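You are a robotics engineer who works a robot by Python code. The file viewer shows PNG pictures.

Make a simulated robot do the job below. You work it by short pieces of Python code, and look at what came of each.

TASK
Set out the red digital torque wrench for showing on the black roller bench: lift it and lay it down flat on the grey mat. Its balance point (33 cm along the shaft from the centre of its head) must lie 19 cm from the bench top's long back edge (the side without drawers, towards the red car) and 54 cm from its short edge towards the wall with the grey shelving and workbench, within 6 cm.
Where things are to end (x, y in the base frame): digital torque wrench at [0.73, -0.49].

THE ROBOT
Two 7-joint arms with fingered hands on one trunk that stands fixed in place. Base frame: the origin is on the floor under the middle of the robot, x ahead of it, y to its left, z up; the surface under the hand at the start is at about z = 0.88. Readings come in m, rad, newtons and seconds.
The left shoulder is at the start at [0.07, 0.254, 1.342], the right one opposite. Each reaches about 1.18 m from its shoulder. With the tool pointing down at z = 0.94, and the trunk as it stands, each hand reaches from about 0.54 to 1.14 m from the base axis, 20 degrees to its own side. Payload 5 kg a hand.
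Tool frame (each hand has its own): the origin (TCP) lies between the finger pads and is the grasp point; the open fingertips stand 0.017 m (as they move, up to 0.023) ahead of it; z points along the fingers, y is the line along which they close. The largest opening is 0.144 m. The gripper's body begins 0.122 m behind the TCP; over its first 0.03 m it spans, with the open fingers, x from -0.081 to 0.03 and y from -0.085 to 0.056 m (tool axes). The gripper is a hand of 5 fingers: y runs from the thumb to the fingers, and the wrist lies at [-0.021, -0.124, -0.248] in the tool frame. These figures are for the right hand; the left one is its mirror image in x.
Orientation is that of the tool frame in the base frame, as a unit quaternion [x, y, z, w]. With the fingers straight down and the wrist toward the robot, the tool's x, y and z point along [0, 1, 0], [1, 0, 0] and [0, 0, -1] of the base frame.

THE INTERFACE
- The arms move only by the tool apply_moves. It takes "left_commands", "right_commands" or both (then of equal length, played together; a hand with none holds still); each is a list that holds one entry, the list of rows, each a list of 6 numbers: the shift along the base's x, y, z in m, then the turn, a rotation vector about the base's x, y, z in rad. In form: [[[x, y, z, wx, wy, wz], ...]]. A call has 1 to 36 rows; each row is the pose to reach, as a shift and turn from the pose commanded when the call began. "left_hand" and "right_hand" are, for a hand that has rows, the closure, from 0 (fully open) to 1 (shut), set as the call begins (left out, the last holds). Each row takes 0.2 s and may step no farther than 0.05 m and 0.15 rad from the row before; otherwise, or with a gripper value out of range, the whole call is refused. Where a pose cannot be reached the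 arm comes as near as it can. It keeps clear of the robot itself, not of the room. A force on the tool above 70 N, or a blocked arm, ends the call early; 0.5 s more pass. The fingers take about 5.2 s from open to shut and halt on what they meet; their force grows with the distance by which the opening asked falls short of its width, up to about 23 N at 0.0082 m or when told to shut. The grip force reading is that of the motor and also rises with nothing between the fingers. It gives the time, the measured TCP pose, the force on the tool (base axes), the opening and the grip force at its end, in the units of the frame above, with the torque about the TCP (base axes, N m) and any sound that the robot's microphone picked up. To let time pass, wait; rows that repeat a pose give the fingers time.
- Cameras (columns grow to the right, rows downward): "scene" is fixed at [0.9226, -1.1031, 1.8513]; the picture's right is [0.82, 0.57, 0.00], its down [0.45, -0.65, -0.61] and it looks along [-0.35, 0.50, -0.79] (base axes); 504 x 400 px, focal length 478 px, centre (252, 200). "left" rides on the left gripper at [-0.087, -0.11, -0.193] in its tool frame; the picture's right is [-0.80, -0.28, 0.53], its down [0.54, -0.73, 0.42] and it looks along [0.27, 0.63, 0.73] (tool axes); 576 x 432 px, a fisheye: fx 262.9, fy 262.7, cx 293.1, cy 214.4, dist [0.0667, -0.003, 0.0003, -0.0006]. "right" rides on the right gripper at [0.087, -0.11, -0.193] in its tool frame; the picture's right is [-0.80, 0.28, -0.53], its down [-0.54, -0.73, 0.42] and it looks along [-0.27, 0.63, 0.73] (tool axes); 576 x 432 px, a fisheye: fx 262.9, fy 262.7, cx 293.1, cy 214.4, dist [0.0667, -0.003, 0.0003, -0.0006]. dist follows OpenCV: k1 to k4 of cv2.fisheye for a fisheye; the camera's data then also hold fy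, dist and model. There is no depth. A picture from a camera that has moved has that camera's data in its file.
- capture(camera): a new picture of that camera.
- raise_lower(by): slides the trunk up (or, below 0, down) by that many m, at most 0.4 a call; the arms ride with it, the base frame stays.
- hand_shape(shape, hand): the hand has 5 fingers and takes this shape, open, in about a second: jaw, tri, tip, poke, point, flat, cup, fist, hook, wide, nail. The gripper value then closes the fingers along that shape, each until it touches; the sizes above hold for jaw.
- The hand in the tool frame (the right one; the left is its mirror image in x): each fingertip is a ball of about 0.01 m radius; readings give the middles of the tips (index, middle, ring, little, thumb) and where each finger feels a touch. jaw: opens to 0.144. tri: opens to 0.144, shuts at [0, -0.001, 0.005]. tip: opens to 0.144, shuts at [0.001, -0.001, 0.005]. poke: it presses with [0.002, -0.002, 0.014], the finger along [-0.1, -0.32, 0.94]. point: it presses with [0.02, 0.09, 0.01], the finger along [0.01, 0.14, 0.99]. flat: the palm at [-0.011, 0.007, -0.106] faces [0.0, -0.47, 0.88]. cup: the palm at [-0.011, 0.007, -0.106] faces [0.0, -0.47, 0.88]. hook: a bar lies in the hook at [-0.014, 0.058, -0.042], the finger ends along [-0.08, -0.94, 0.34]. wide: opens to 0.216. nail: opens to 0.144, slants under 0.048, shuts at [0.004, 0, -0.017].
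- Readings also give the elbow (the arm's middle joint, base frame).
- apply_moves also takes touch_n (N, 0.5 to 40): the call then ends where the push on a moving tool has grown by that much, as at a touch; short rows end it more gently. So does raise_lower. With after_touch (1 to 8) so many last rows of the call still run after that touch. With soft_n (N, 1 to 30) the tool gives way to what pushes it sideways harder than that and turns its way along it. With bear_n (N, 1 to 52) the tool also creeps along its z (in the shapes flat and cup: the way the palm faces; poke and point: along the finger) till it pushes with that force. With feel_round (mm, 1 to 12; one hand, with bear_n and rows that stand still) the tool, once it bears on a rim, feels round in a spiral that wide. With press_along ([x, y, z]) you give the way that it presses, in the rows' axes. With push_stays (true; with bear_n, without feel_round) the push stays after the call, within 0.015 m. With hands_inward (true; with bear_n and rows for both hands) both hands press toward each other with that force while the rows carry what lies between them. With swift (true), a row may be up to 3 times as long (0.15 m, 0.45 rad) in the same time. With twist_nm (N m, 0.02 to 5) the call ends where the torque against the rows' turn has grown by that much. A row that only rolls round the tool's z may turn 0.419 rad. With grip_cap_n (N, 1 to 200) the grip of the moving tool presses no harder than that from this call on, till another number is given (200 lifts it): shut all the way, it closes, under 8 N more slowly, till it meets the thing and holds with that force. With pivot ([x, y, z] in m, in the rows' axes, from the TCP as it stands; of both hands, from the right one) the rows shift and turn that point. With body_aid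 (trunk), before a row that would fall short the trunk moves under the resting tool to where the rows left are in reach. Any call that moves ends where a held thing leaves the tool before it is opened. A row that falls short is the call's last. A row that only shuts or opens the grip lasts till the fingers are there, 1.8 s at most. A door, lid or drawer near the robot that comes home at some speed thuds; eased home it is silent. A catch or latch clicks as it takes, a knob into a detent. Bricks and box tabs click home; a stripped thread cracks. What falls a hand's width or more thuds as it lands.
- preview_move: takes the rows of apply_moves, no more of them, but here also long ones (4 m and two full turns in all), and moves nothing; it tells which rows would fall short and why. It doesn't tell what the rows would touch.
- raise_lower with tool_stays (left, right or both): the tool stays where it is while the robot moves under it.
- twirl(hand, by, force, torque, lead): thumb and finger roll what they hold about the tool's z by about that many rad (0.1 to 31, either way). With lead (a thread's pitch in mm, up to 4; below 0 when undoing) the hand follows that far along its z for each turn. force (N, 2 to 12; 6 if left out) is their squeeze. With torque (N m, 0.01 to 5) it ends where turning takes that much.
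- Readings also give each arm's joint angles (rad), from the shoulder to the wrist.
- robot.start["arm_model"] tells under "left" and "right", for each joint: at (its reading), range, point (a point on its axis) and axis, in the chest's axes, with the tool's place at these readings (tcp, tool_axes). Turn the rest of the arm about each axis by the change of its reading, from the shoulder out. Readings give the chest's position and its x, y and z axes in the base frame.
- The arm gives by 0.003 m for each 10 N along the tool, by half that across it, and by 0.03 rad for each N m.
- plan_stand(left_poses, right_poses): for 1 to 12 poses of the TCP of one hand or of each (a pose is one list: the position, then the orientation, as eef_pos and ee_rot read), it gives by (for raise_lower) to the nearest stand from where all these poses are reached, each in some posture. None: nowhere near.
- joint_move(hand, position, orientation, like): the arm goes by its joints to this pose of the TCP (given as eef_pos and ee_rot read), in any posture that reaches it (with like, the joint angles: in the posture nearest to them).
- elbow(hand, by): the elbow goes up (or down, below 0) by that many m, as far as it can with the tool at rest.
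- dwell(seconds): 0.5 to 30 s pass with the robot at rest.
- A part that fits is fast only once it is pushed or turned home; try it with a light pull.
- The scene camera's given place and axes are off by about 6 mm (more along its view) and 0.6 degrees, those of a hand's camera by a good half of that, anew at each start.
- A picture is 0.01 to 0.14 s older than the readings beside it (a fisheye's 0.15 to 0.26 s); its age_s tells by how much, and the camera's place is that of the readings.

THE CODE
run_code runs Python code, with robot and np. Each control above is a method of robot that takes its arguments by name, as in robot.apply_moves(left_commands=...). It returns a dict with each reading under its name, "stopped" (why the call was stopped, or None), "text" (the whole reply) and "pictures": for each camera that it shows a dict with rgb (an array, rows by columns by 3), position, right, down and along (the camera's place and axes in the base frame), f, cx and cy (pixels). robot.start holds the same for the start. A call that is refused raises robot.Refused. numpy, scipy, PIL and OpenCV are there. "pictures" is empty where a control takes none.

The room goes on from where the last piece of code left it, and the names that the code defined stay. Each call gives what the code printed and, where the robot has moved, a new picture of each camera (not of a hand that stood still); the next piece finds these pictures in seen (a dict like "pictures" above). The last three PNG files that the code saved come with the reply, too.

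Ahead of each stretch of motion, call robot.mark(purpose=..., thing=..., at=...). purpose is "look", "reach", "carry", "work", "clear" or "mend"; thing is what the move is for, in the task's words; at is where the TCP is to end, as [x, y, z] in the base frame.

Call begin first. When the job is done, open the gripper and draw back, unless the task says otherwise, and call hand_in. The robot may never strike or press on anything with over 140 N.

Request:
begin()

```text
The code runs in /workdir/runs/start0.
time_s: 0.0
left_eef_pos: [0.8187, -0.1631, 1.1412]
left_ee_rot: [0.707, 0.707, 0.0, -0.001]
left_ft_force: [0.5, -0.3, -0.4]
left_ft_torque: [0.01, 0.01, -0.03]
left_opening: 0.1433
left_grip_force: 0.0
left_shape: jaw
left_fingertips: [[-0.0085, 0.0813, 0.0048], [0.0152, 0.0818, 0.0058], [0.0394, 0.0825, -0.0003], [0.0612, 0.0796, -0.0262], [0.0, -0.0824, 0.0025]]
left_joint angles: [1.117, -0.115, -0.801, 1.407, 0.264, -1.808, 0.84]
left_elbow: [0.4988, 0.1758, 1.1634]
right_eef_pos: [0.4789, -0.7228, 1.1084]
right_ee_rot: [0.707, 0.707, -0.001, -0.001]
right_ft_force: [0.3, -0.4, 0.4]
right_ft_torque: [0.0, -0.04, 0.01]
right_opening: 0.1436
right_grip_force: 0.1
right_shape: jaw
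right_fingertips: [[0.0087, 0.0804, 0.0043], [-0.0159, 0.0825, 0.0061], [-0.039, 0.083, 0.0003], [-0.0614, 0.0807, -0.0256], [0.0006, -0.0835, 0.0029]]
right_joint angles: [-0.429, 0.998, 0.993, 1.963, 1.269, -1.531, -0.099]
right_elbow: [-0.0073, -0.6631, 1.1255]
trunk travel left (down, up): [-0.44, 0.5]
chest position: [0.0063, -0.005, 1.3421]
chest axes: [[1.0, 0.0, -0.0045], [0.0, 1.0, 0.0037], [0.0045, -0.0037, 1.0]]
at 0 s; pictures: scene, right, left
```

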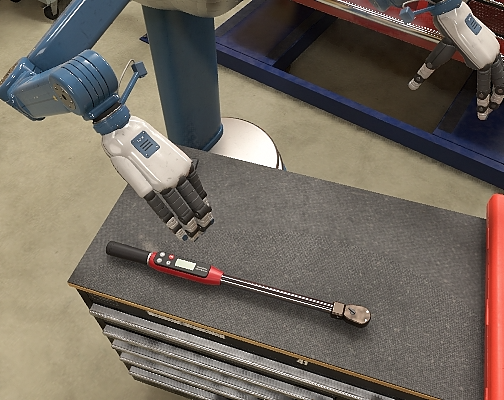

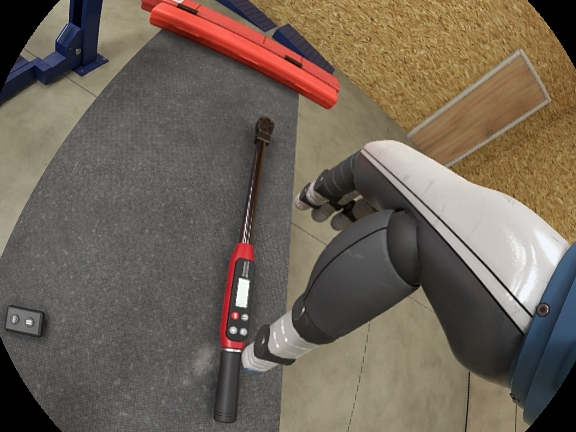

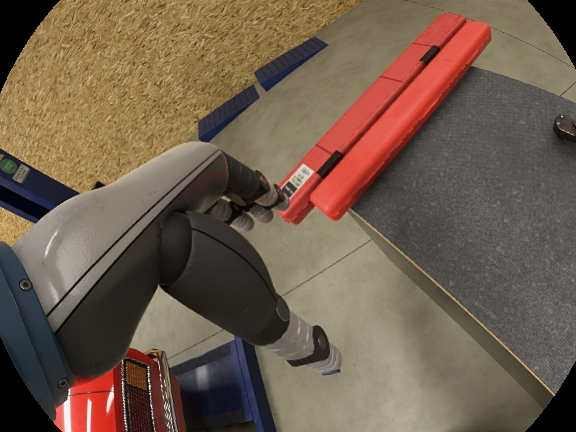

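```python
from PIL import Image
import cv2, json
S=robot.start
print(S.keys())
for k,p in S['pictures'].items():
    print(k,{a:(b if a!='rgb' else b.shape) for a,b in p.items()})
    Image.fromarray(p['rgb']).resize((p['rgb'].shape[1]*3,p['rgb'].shape[0]*3),Image.LANCZOS).save(f'{k}_big.png')
print(S['arm_model'])
print(S['text'])
```

```text
dict_keys(['stopped', 'text', 'time_s', 'left_eef_pos', 'left_ee_rot', 'left_ft_force', 'left_ft_torque', 'left_opening', 'left_grip_force', 'left_shape', 'left_fingertips', 'left_joint angles', 'left_elbow', 'right_eef_pos', 'right_ee_rot', 'right_ft_force', 'right_ft_torque', 'right_opening', 'right_grip_force', 'right_shape', 'right_fingertips', 'right_joint angles', 'right_elbow', 'trunk travel left (down, up)', 'chest position', 'chest axes', 'pictures', 'arm_model'])
scene {'position': array([ 0.9226, -1.1031,  1.8513]), 'right': array([0.8247, 0.5655, 0.    ]), 'down': array([ 0.4474, -0.6525, -0.6116]), 'along': array([-0.3459,  0.5044, -0.7911]), 'f': 477.5, 'cx': 252.0, 'cy': 200.0, 'age_s': 0.028, 'rgb': (400, 504, 3)}
right {'position': array([ 0.3699, -0.6351,  1.302 ]), 'right': array([ 0.2848, -0.7963,  0.5336]), 'down': array([-0.7262, -0.5426, -0.4222]), 'along': array([ 0.6257, -0.2673, -0.7328]), 'f': 262.9, 'cx': 293.1, 'cy': 214.4, 'fy': 262.7, 'dist': array([ 0.0667, -0.003 ,  0.0003, -0.0006]), 'model': 'fisheye', 'age_s': 0.195, 'rgb': (432, 576, 3)}
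left {'position': array([ 0.7081, -0.2503,  1.3349]), 'right': array([-0.2834, -0.7956, -0.5354]), 'down': array([-0.7256,  0.5429, -0.4227]), 'along': array([ 0.627 ,  0.2687, -0.7313]), 'f': 262.9, 'cx': 293.1, 'cy': 214.4, 'fy': 262.7, 'dist': array([ 0.0667, -0.003 ,  0.0003, -0.0006]), 'model': 'fisheye', 'age_s': 0.218, 'rgb': (432, 576, 3)}
{'left': {'at': [1.11701, -0.11467, -0.80023, 1.40604, 0.26389, -1.80868, 0.83968], 'range': [[-1.15192, 2.96706], [-0.40143, 2.56563], [-2.56563, 2.56563], [0.03491, 2.51327], [-2.86234, 2.86234], [-2.00713, 2.00713], [-3.00197, 3.00197]], 'point': [[0.064, 0.1767, 0.0001], [0.064, 0.2587, -0.0002], [0.1896, 0.2424, -0.0607], [0.4908, 0.1794, -0.1785], [0.572, 0.08, -0.1163], [0.6813, -0.1315, 0.0558], [0.7147, -0.1317, 0.0122]], 'axis': [[0.0, -1.0, 0.0037], [0.4343, 0.0033, 0.9008], [-0.8949, 0.1161, 0.431], [-0.3834, -0.6942, -0.6092], [-0.3722, 0.7198, -0.586], [-0.5907, -0.6707, -0.4487], [-0.6081, 0.0045, 0.7938]], 'slides': [False, False, False, False, False, False, False], 'tcp': [0.8075, -0.1542, -0.1913], 'tool_axes': [[-0.0005, 1.0, -0.006], [1.0, 0.0005, 0.0079], [0.0079, -0.006, -1.0]]}, 'right': {'at': [-0.43005, 0.9978, 0.99362, 1.96419, 1.26955, -1.53135, -0.09983], 'range': [[-1.15192, 2.96706], [-0.40143, 2.56563], [-2.56563, 2.56563], [0.03491, 2.51327], [-2.86234, 2.86234], [-2.00713, 2.00713], [-3.00197, 3.00197]], 'point': [[0.064, -0.1667, 0.0014], [0.0639, -0.2487, 0.0017], [0.0325, -0.367, -0.0672], [-0.0131, -0.6588, -0.2133], [0.1027, -0.7054, -0.1443], [0.3416, -0.7334, 0.0243], [0.3751, -0.7338, -0.0193]], 'axis': [[0.0, -1.0, 0.0037], [-0.9108, 0.0015, 0.4128], [-0.2238, -0.8421, -0.4906], [-0.5739, -0.293, 0.7647], [0.8134, -0.0954, 0.5739], [-0.0794, -0.9954, -0.053], [0.6079, -0.0062, -0.794]],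 'slides': [False, False, False, False, False, False, False], 'tcp': [0.4678, -0.7141, -0.2231], 'tool_axes': [[0.0003, 1.0, -0.0077], [1.0, -0.0002, 0.0076], [0.0076, -0.0077, -0.9999]]}}
time_s: 0.0
left_eef_pos: [0.8187, -0.1631, 1.1412]
left_ee_rot: [0.707, 0.707, 0.0, -0.001]
left_ft_force: [0.5, -0.3, -0.4]
left_ft_torque: [0.01, 0.01, -0.03]
left_opening: 0.1433
left_grip_force: 0.0
left_shape: jaw
left_fingertips: [[-0.0085, 0.0813, 0.0048], [0.0152, 0.0818, 0.0058], [0.0394, 0.0825, -0.0003], [0.0612, 0.0796, -0.0262], [0.0, -0.0824, 0.0025]]
left_joint angles: [1.117, -0.115, -0.801, 1.407, 0.264, -1.808, 0.84]
left_elbow: [0.4988, 0.1758, 1.1634]
right_eef_pos: [0.4789, -0.7228, 1.1084]
right_ee_rot: [0.707, 0.707, -0.001, -0.001]
right_ft_force: [0.3, -0.4, 0.4]
right_ft_torque: [0.0, -0.04, 0.01]
right_opening: 0.1436
right_grip_force: 0.1
right_shape: jaw
right_fingertips: [[0.0087, 0.0804, 0.0043], [-0.0159, 0.0825, 0.0061], [-0.039, 0.083, 0.0003], [-0.0614, 0.0807, -0.0256], [0.0006, -0.0835, 0.0029]]
right_joint angles: [-0.429, 0.998, 0.993, 1.963, 1.269, -1.531, -0.099]
right_elbow: [-0.0073, -0.6631, 1.1255]
trunk travel left (down, up): [-0.44, 0.5]
chest position: [0.0063, -0.005, 1.3421]
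chest axes: [[1.0, 0.0, -0.0045], [0.0, 1.0, 0.0037], [0.0045, -0.0037, 1.0]]
at 0 s; pictures: scene_big.png, right_big.png, left_big.png
```

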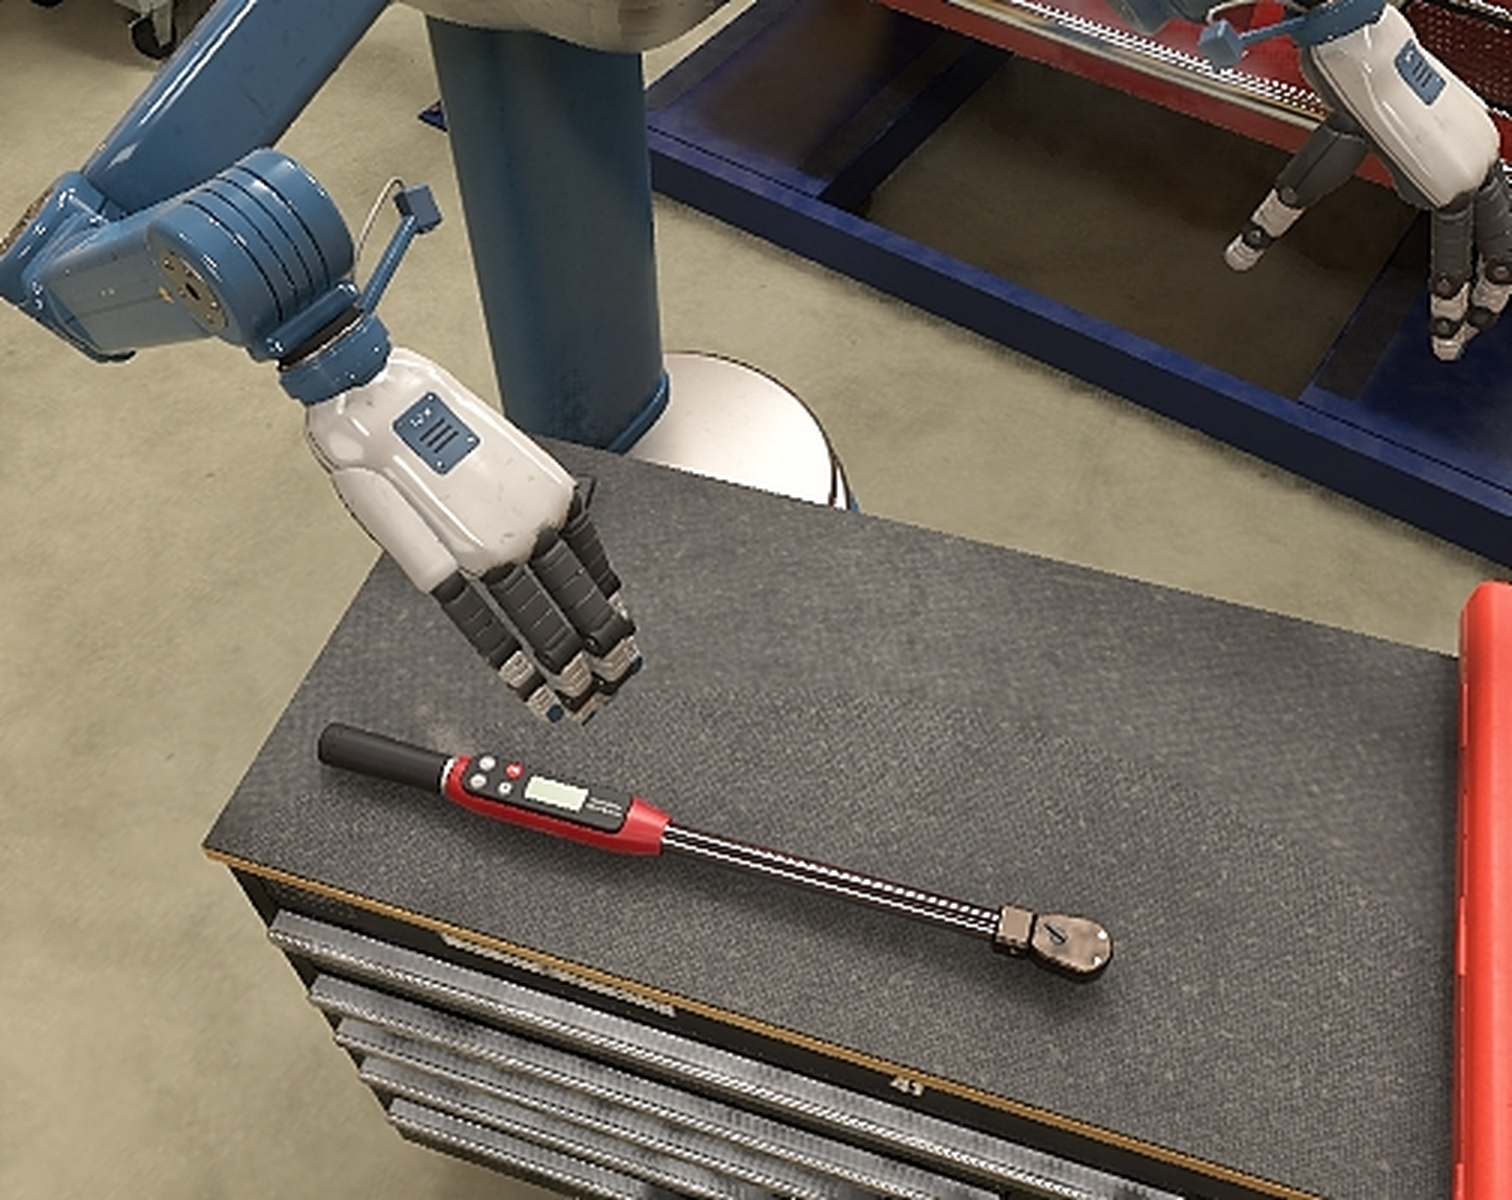

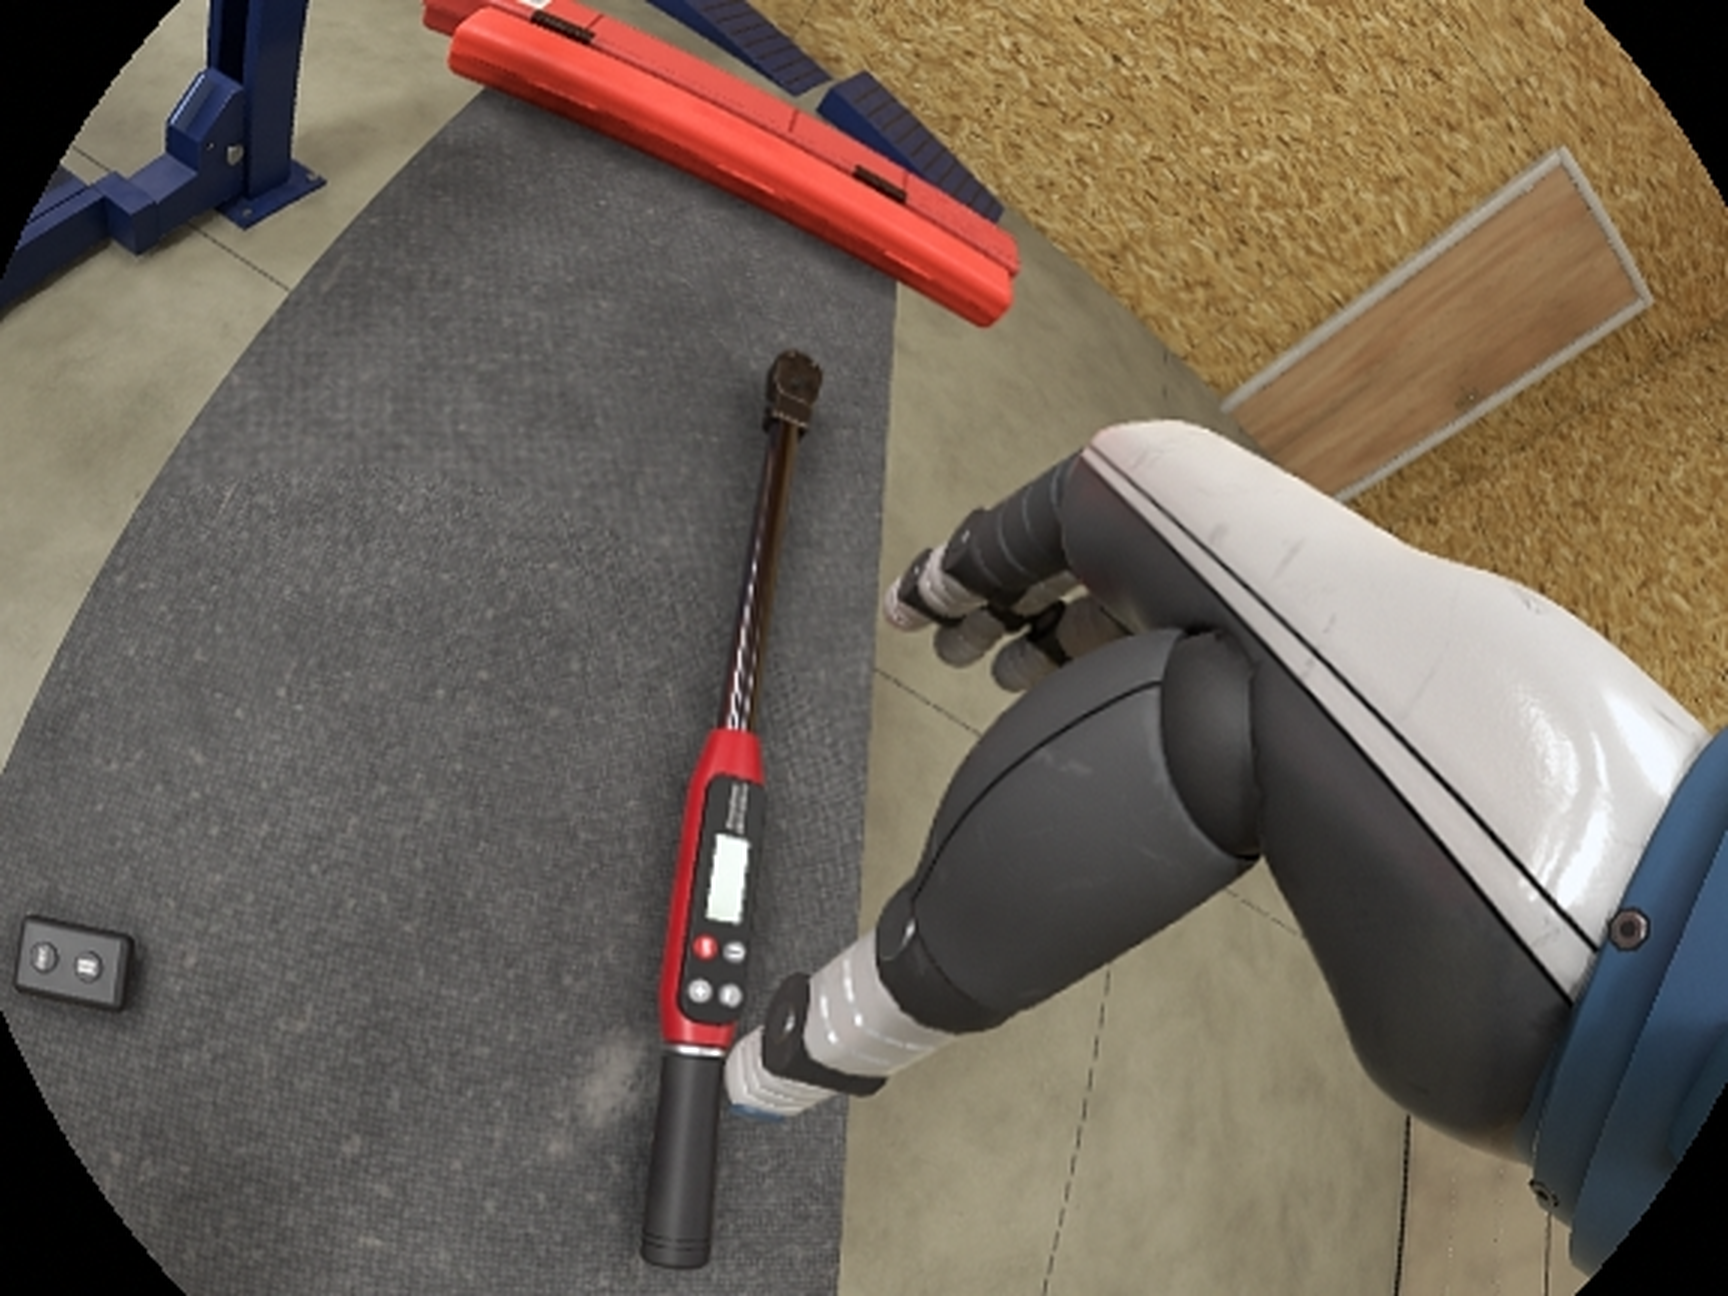

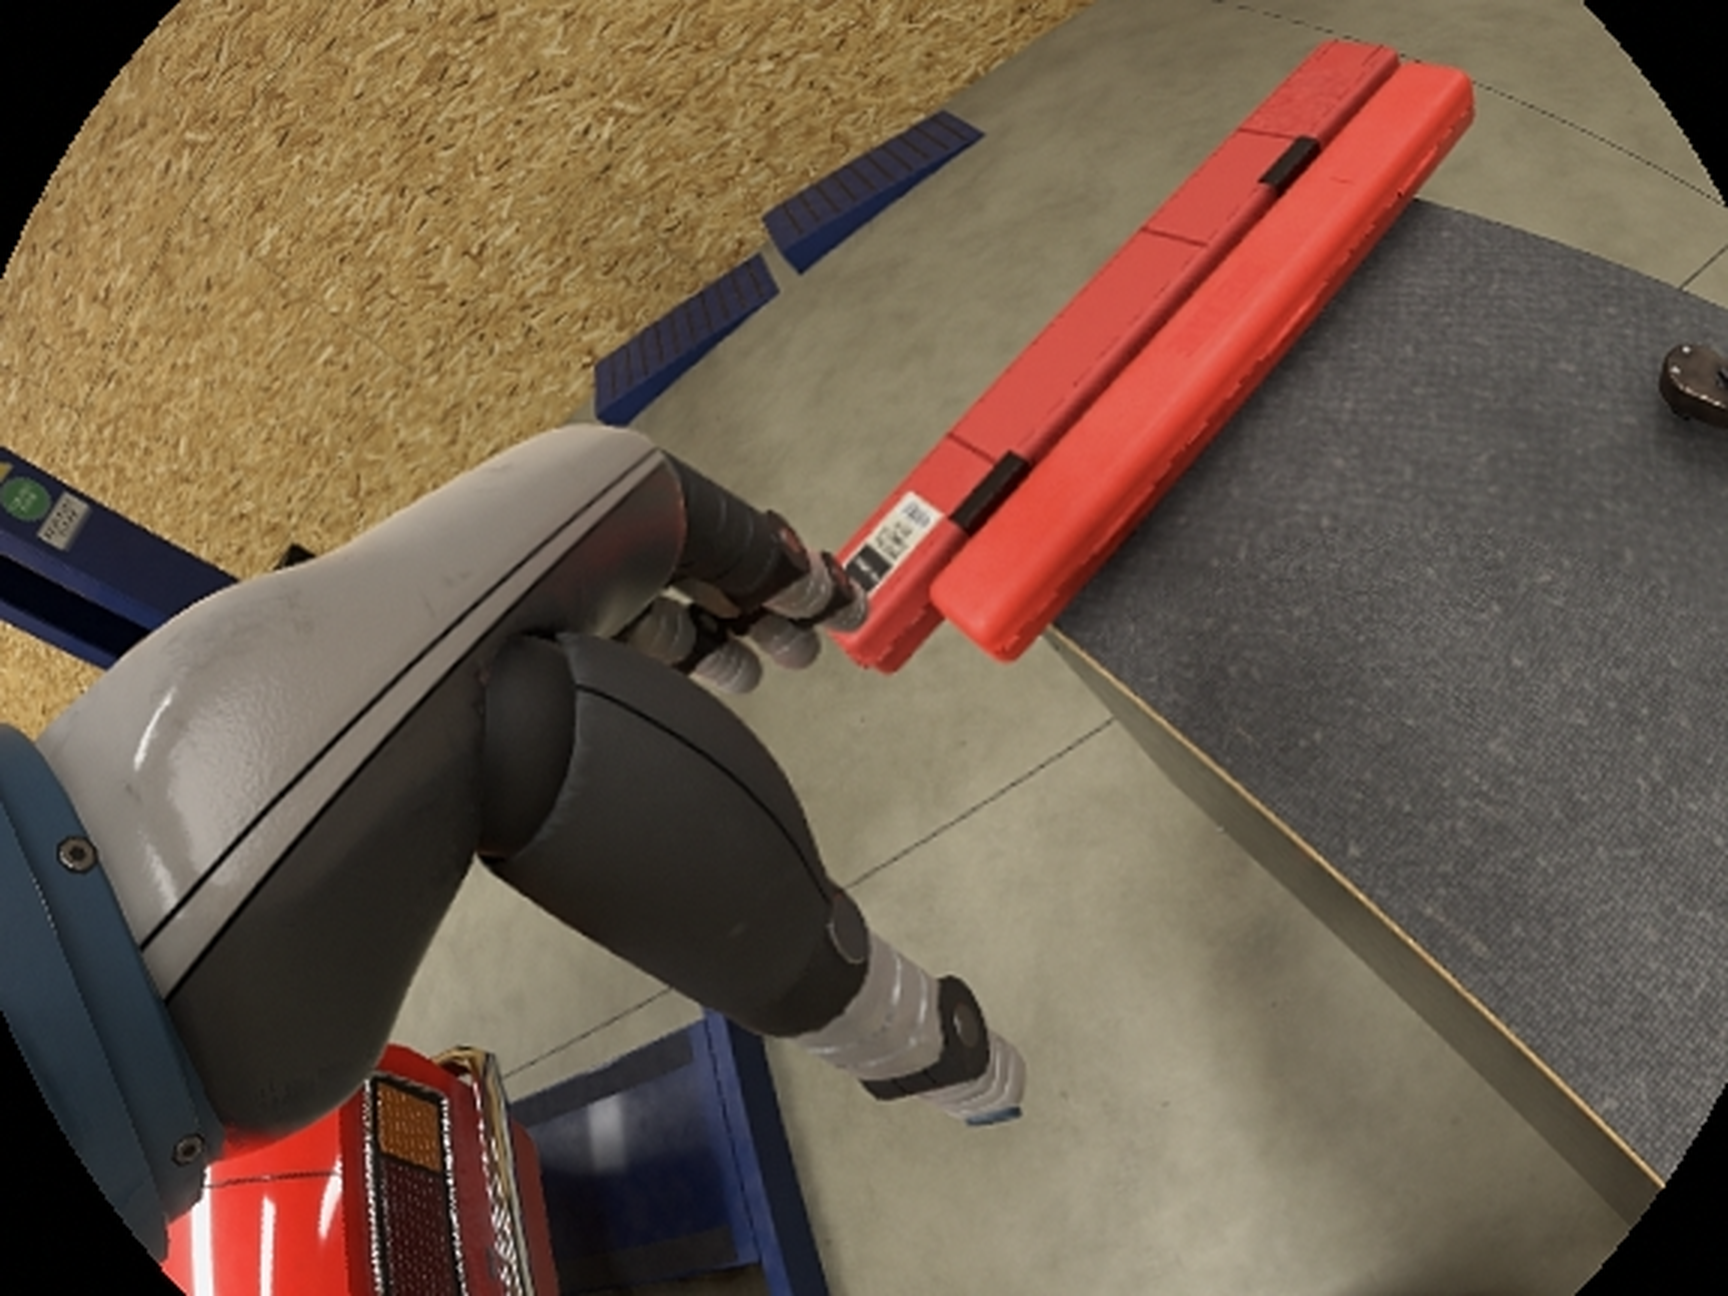

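```python
from scipy.spatial.transform import Rotation as Rot
np.set_printoptions(precision=4,suppress=True)
def ray(p,u,v):
    if p.get('model')=='fisheye':
        K=np.array([[p['f'],0,p['cx']],[0,p['fy'],p['cy']],[0,0,1.]])
        x=(u-p['cx'])/p['f']; y=(v-p['cy'])/p['fy']
        td=np.hypot(x,y); k=p['dist']; t=td
        for i in range(20):
            t=td/(1+k[0]*t**2+k[1]*t**4+k[2]*t**6+k[3]*t**8)
        d=np.array([np.sin(t)*x/max(td,1e-9),np.sin(t)*y/max(td,1e-9),np.cos(t)])
    else:
        d=np.array([(u-p['cx'])/p['f'],(v-p['cy'])/p['f'],1.])
    w=d[0]*np.array(p['right'])+d[1]*np.array(p['down'])+d[2]*np.array(p['along'])
    return np.array(p['position']),w/np.linalg.norm(w)
def onz(p,u,v,z):
    o,d=ray(p,u,v); return o+d*(z-o[2])/d[2]
def proj(p,X):
    X=np.atleast_2d(X)-np.array(p['position'])
    x=X@p['right'];y=X@p['down'];z=X@p['along']
    if p.get('model')=='fisheye':
        r=np.hypot(x,y);t=np.arctan2(r,z);k=p['dist']
        td=t*(1+k[0]*t**2+k[1]*t**4+k[2]*t**6+k[3]*t**8)
        return np.stack([p['cx']+p['f']*td*x/np.maximum(r,1e-9),p['cy']+p['fy']*td*y/np.maximum(r,1e-9)],-1)
    return np.stack([p['cx']+p['f']*x/z,p['cy']+p['f']*y/z],-1)
def tri(rs):
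    A=np.zeros((3,3));b=np.zeros(3)
    for o,d in rs:
        M=np.eye(3)-np.outer(d,d);A+=M;b+=M@o
    X=np.linalg.solve(A,b)
    return X,[round(float(np.linalg.norm(np.cross(X-o,d))),4) for o,d in rs]
P0=S['pictures']; sc,rc,lc=P0['scene'],P0['right'],P0['left']
def b(u,v): return ((u+.5)/3-.5,(v+.5)/3-.5)
pairs={'redbtn':((514,770),(705,946)),'btn+':((487,763),(699,991)),'btn-':((478,780),(730,995)),'btnU':((505,788),(735,951)),'disp':((556,793),(728,879)),'headc':((1075,942),(796,372)),'redend':((665,828),(737,730)),'ring':((449,770),(696,1051)),'butt':((324,738),(675,1262))}
for k,(a,c) in pairs.items():
    print(k,*tri([ray(sc,*b(*a)),ray(rc,*b(*c))]))
def ortho(p,z,x0=0.15,x1=1.35,y0=-1.05,y1=-0.0,res=0.001):
    xs=np.arange(x0,x1,res);ys=np.arange(y1,y0,-res)
    X,Y=np.meshgrid(xs,ys)
    uv=proj(p,np.stack([X.ravel(),Y.ravel(),np.full(X.size,z)],-1)).reshape(*X.shape,2).astype(np.float32)
    im=cv2.remap(p['rgb'],uv[...,0],uv[...,1],cv2.INTER_CUBIC).copy()
    for x in np.arange(np.ceil(x0*10)/10,x1,0.1):
        c=int(round((x-x0)/res));cv2.line(im,(c,0),(c,im.shape[0]),(0,255,255),1);cv2.putText(im,f'{x:.1f}',(c+2,12),0,0.45,(255,255,0),1)
    for y in np.arange(np.ceil(y0*10)/10,y1,0.1):
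        r=int(round((y1-y)/res));cv2.line(im,(0,r),(im.shape[1],r),(0,255,255),1);cv2.putText(im,f'{y:.1f}',(2,r-2),0,0.45,(255,255,0),1)
    cv2.circle(im,(int((0.73-x0)/res),int((y1+0.49)/res)),5,(0,255,0),-1)
    return im
for k in P0: Image.fromarray(ortho(P0[k],0.88)).save(f'o_{k}.png')
```

```text
redbtn [ 0.4632 -0.7465  0.9301] [0.0039, 0.0039]
btn+ [ 0.4421 -0.7529  0.9288] [0.004, 0.004]
btn- [ 0.4468 -0.768   0.9294] [0.0041, 0.0041]
btnU [ 0.4678 -0.7619  0.9298] [0.0041, 0.0041]
disp [ 0.5004 -0.7438  0.9289] [0.0034, 0.0034]
headc [ 0.868  -0.6297  0.9257] [0.0041, 0.0041]
redend [ 0.5813 -0.7171  0.9211] [0.0045, 0.0045]
ring [ 0.4162 -0.7681  0.9149] [0.005, 0.005]
butt [ 0.3154 -0.7998  0.9087] [0.0058, 0.0058]
at 0 s; pictures: o_scene.png, o_right.png, o_left.png
```

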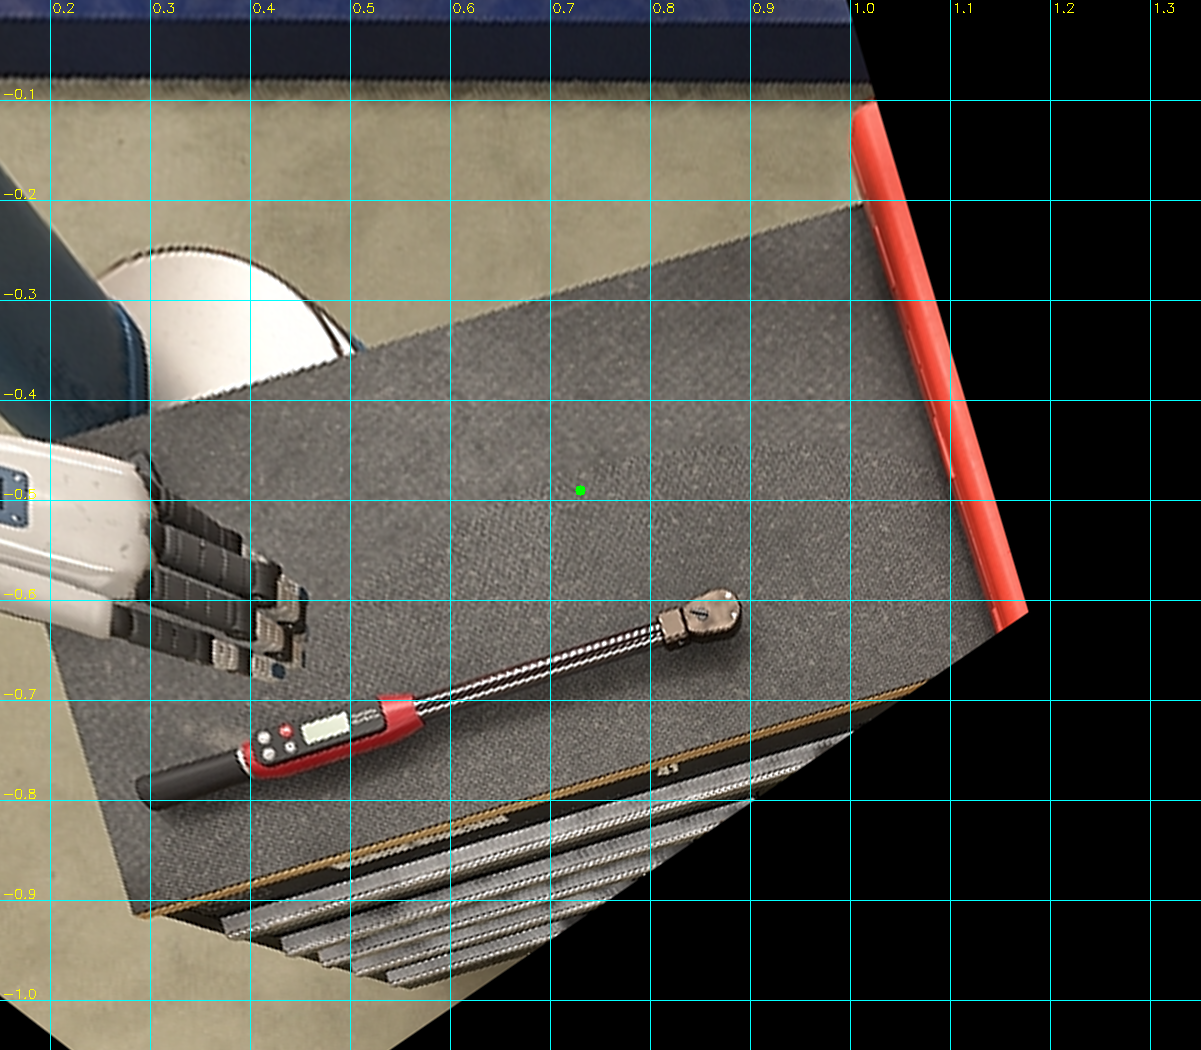

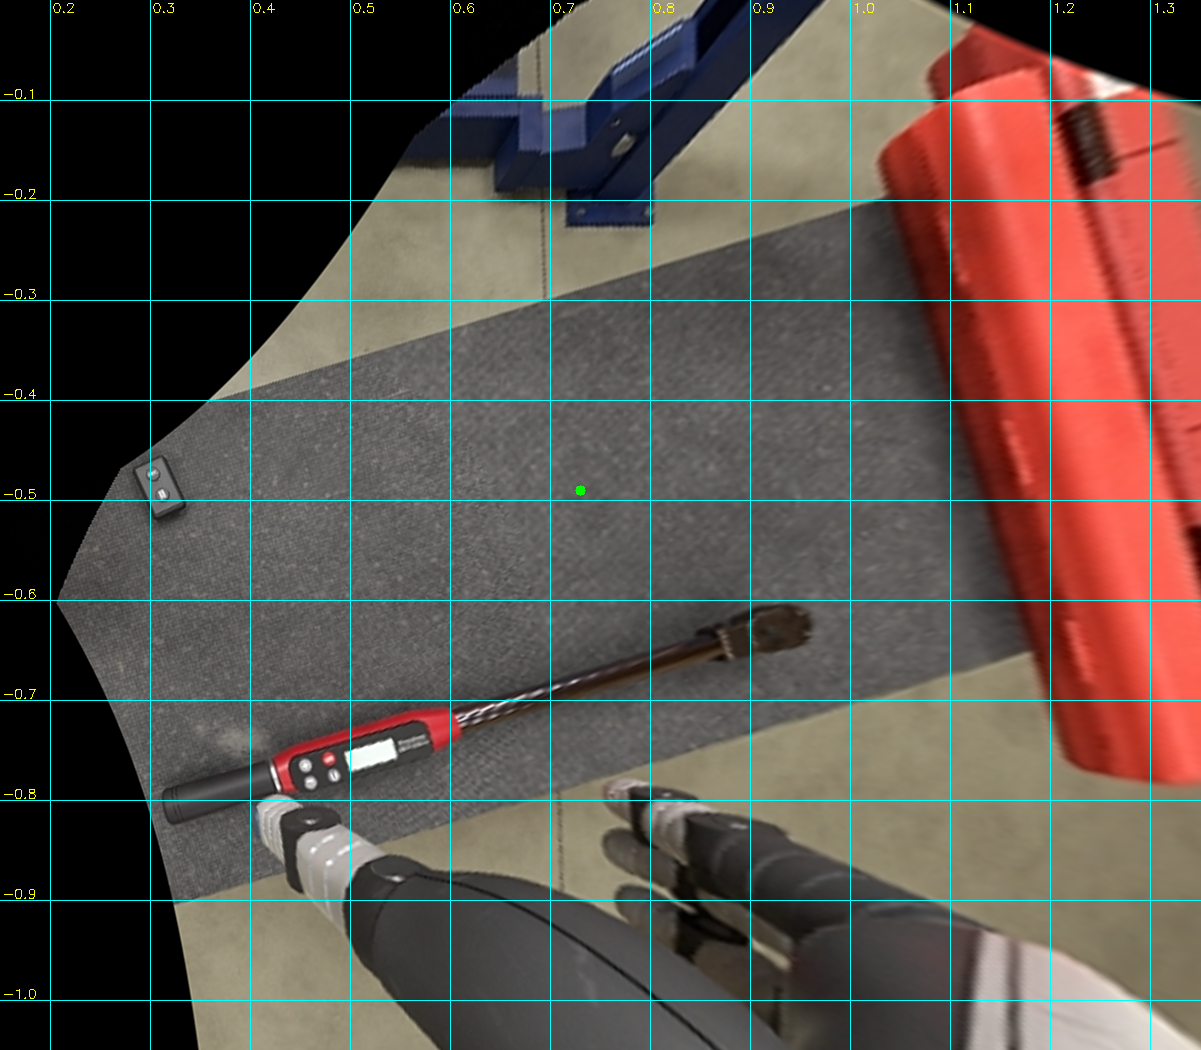

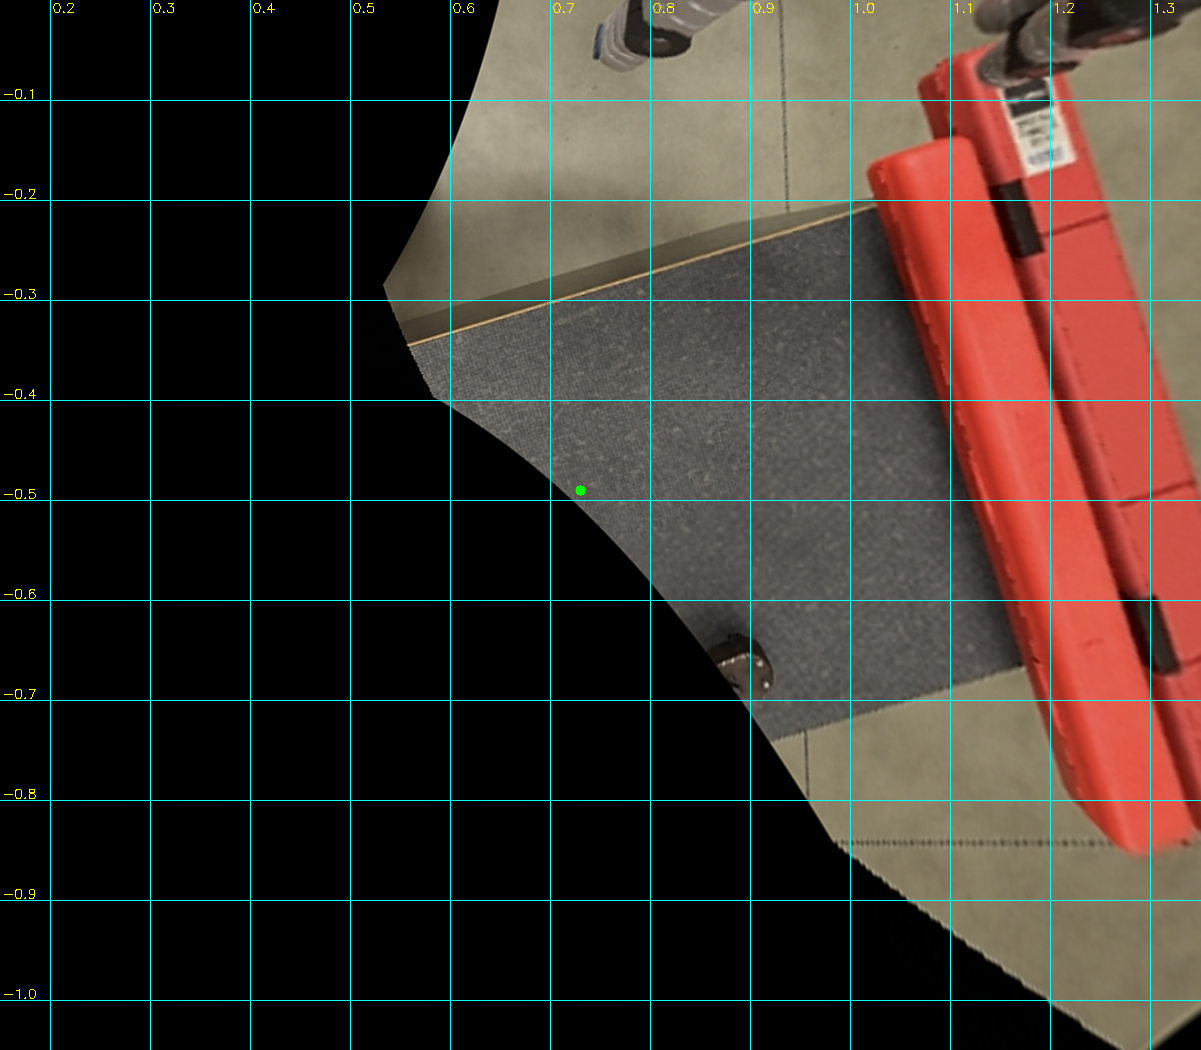

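```python
ang=np.radians(17.1)
def Rtool(a):
    x=np.array([np.cos(a),np.sin(a),0]);z=np.array([0,0,-1.]);y=np.cross(z,x)
    return Rot.from_matrix(np.stack([x,y,z],1))
R0=Rot.from_quat(S['right_ee_rot']);p0=np.array(S['right_eef_pos'])
rv=(Rtool(ang)*R0.inv()).as_rotvec();print(rv)
way=[[0.55,-0.728,1.0],[0.55,-0.728,0.9],[0.55,-0.728,0.97],[0.715,-0.494,0.97],[0.715,-0.494,0.9],[0.715,-0.494,1.05]]
rows=[list(np.array(w)-p0)+list(rv) for w in way]
r=robot.preview_move(right_commands=[rows]);print(r['text'])
# zoomed ortho along wrench
def orthoW(p,z,c,a,L=(-0.28,0.42),W=0.08,res=0.0005):
    s=np.arange(L[0],L[1],res);t=np.arange(W,-W,-res)
    Sg,T=np.meshgrid(s,t);e=np.array([np.cos(a),np.sin(a)]);n=np.array([-e[1],e[0]])
    X=c[0]+Sg*e[0]+T*n[0];Y=c[1]+Sg*e[1]+T*n[1]
    uv=proj(p,np.stack([X.ravel(),Y.ravel(),np.full(X.size,z)],-1)).reshape(*X.shape,2).astype(np.float32)
    im=cv2.remap(p['rgb'],uv[...,0],uv[...,1],cv2.INTER_CUBIC).copy()
    for x in np.arange(np.ceil(L[0]*20)/20,L[1],0.05):
        cc=int(round((x-L[0])/res));cv2.line(im,(cc,0),(cc,im.shape[0]),(0,255,255),1);cv2.putText(im,f'{x:.2f}',(cc+2,12),0,0.45,(255,255,0),1)
    rr=int(round(W/res));cv2.line(im,(0,rr),(im.shape[1],rr),(0,255,0),1)
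    return im
c=[0.553,-0.727]
Image.fromarray(np.vstack([orthoW(sc,0.91,c,ang),orthoW(rc,0.91,c,ang),orthoW(lc,0.92,c,ang)])).save('w.png')
```

```text
[-0.0018 -0.0024 -1.2723]
every row is in reach
right fingertips at the last pose, as now bent (base frame): [[0.745, -0.567, 1.047], [0.721, -0.575, 1.046], [0.7, -0.583, 1.052], [0.678, -0.587, 1.078], [0.688, -0.413, 1.049]]
at 0 s; pictures: scene, w.png
```

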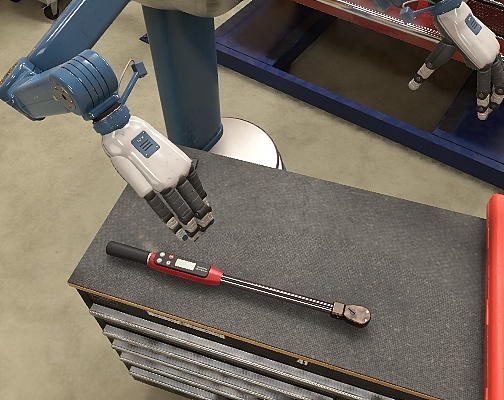

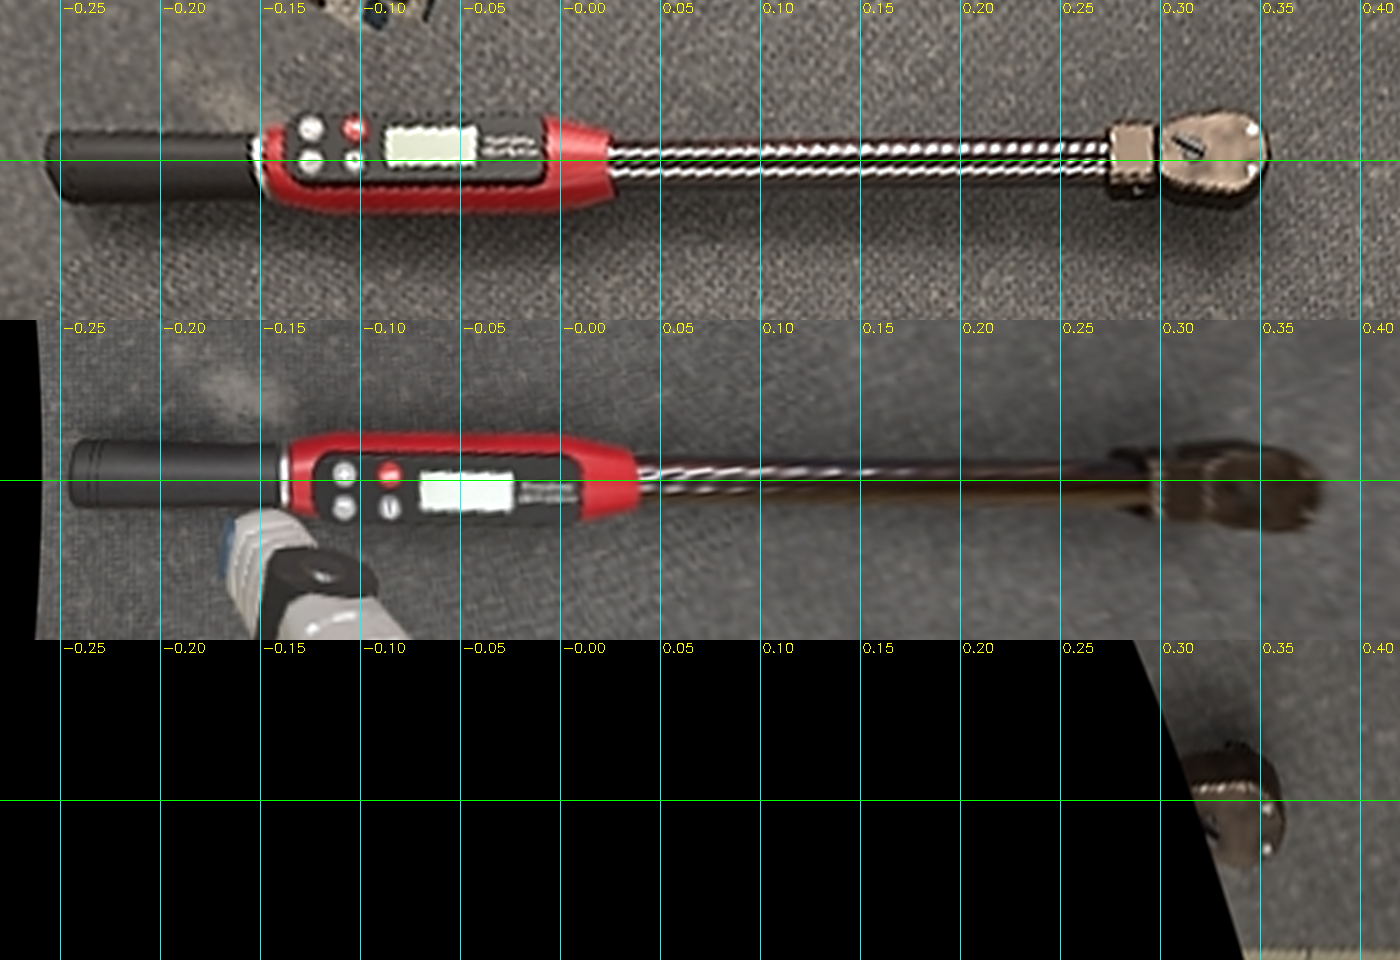

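```python
cmd_p=p0.copy();cmd_R=R0
def sm(t): return t*t*(3-2*t)
def show(r):
    for k in r:
        if k.startswith('right') or k in('stopped','time_s') or 'sound' in k: print(k,r[k])
def go(p,R,n,**kw):
    global cmd_p,cmd_R
    d=np.array(p)-cmd_p;w=(R*cmd_R.inv()).as_rotvec()
    rows=[[float(x) for x in np.r_[d*sm(i/n),w*sm(i/n)]] for i in range(1,n+1)]
    r=robot.apply_moves(right_commands=[rows],**kw)
    if r['stopped']: cmd_p=np.array(r['right_eef_pos']);cmd_R=Rot.from_quat(r['right_ee_rot'])
    else: cmd_p=np.array(p,float);cmd_R=R
    return r
robot.mark(purpose='reach',thing='red digital torque wrench',at=[0.553,-0.727,0.985])
r1=go([0.553,-0.727,0.985],Rtool(ang),14,right_hand=0.38)
print(r1['text'])
P1={k:robot.capture(camera=k)['pictures'][k] for k in ('right','scene')}
for k,p in P1.items():
    Image.fromarray(p['rgb']).resize((p['rgb'].shape[1]*3,p['rgb'].shape[0]*3),Image.LANCZOS).save(f'{k}_big.png')
```

```text
time_s: 4.0
left_eef_pos: [0.8183, -0.162, 1.1419]
left_ee_rot: [0.707, 0.707, 0.0, -0.001]
left_ft_force: [0.1, -0.2, 0.1]
left_ft_torque: [0.0, 0.01, 0.04]
left_opening: 0.1433
left_grip_force: 0.0
left_shape: jaw
left_fingertips: [[-0.0085, 0.0813, 0.0048], [0.0152, 0.0818, 0.0058], [0.0394, 0.0825, -0.0003], [0.0612, 0.0796, -0.0262], [0.0, -0.0824, 0.0025]]
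left_joint angles: [1.117, -0.115, -0.801, 1.408, 0.264, -1.812, 0.84]
left_elbow: [0.4979, 0.1763, 1.1563]
right_eef_pos: [0.5504, -0.7246, 0.9875]
right_ee_rot: [0.989, 0.147, 0.001, 0.001]
right_ft_force: [0.3, -0.2, 0.0]
right_ft_torque: [-0.03, -0.02, -0.03]
right_opening: 0.0891
right_grip_force: 0.1
right_shape: jaw
right_fingertips: [[0.008, 0.0539, 0.0057], [-0.0159, 0.055, 0.006], [-0.0384, 0.055, 0.0], [-0.0612, 0.0588, -0.0183], [0.0003, -0.0566, 0.0039]]
right_joint angles: [-0.138, 1.072, 0.302, 1.974, 0.489, -1.768, 1.333]
right_elbow: [0.073, -0.6719, 1.1235]
right joints allow a turn about the tool's z of: [0.698, -4.189]
trunk travel left (down, up): [-0.44, 0.5]
chest position: [0.0064, -0.0052, 1.3415]
chest axes: [[1.0, 0.0, -0.0049], [0.0, 1.0, 0.0035], [0.0049, -0.0035, 1.0]]
at 4 s; pictures: scene, right, right_big.png, scene_big.png
```

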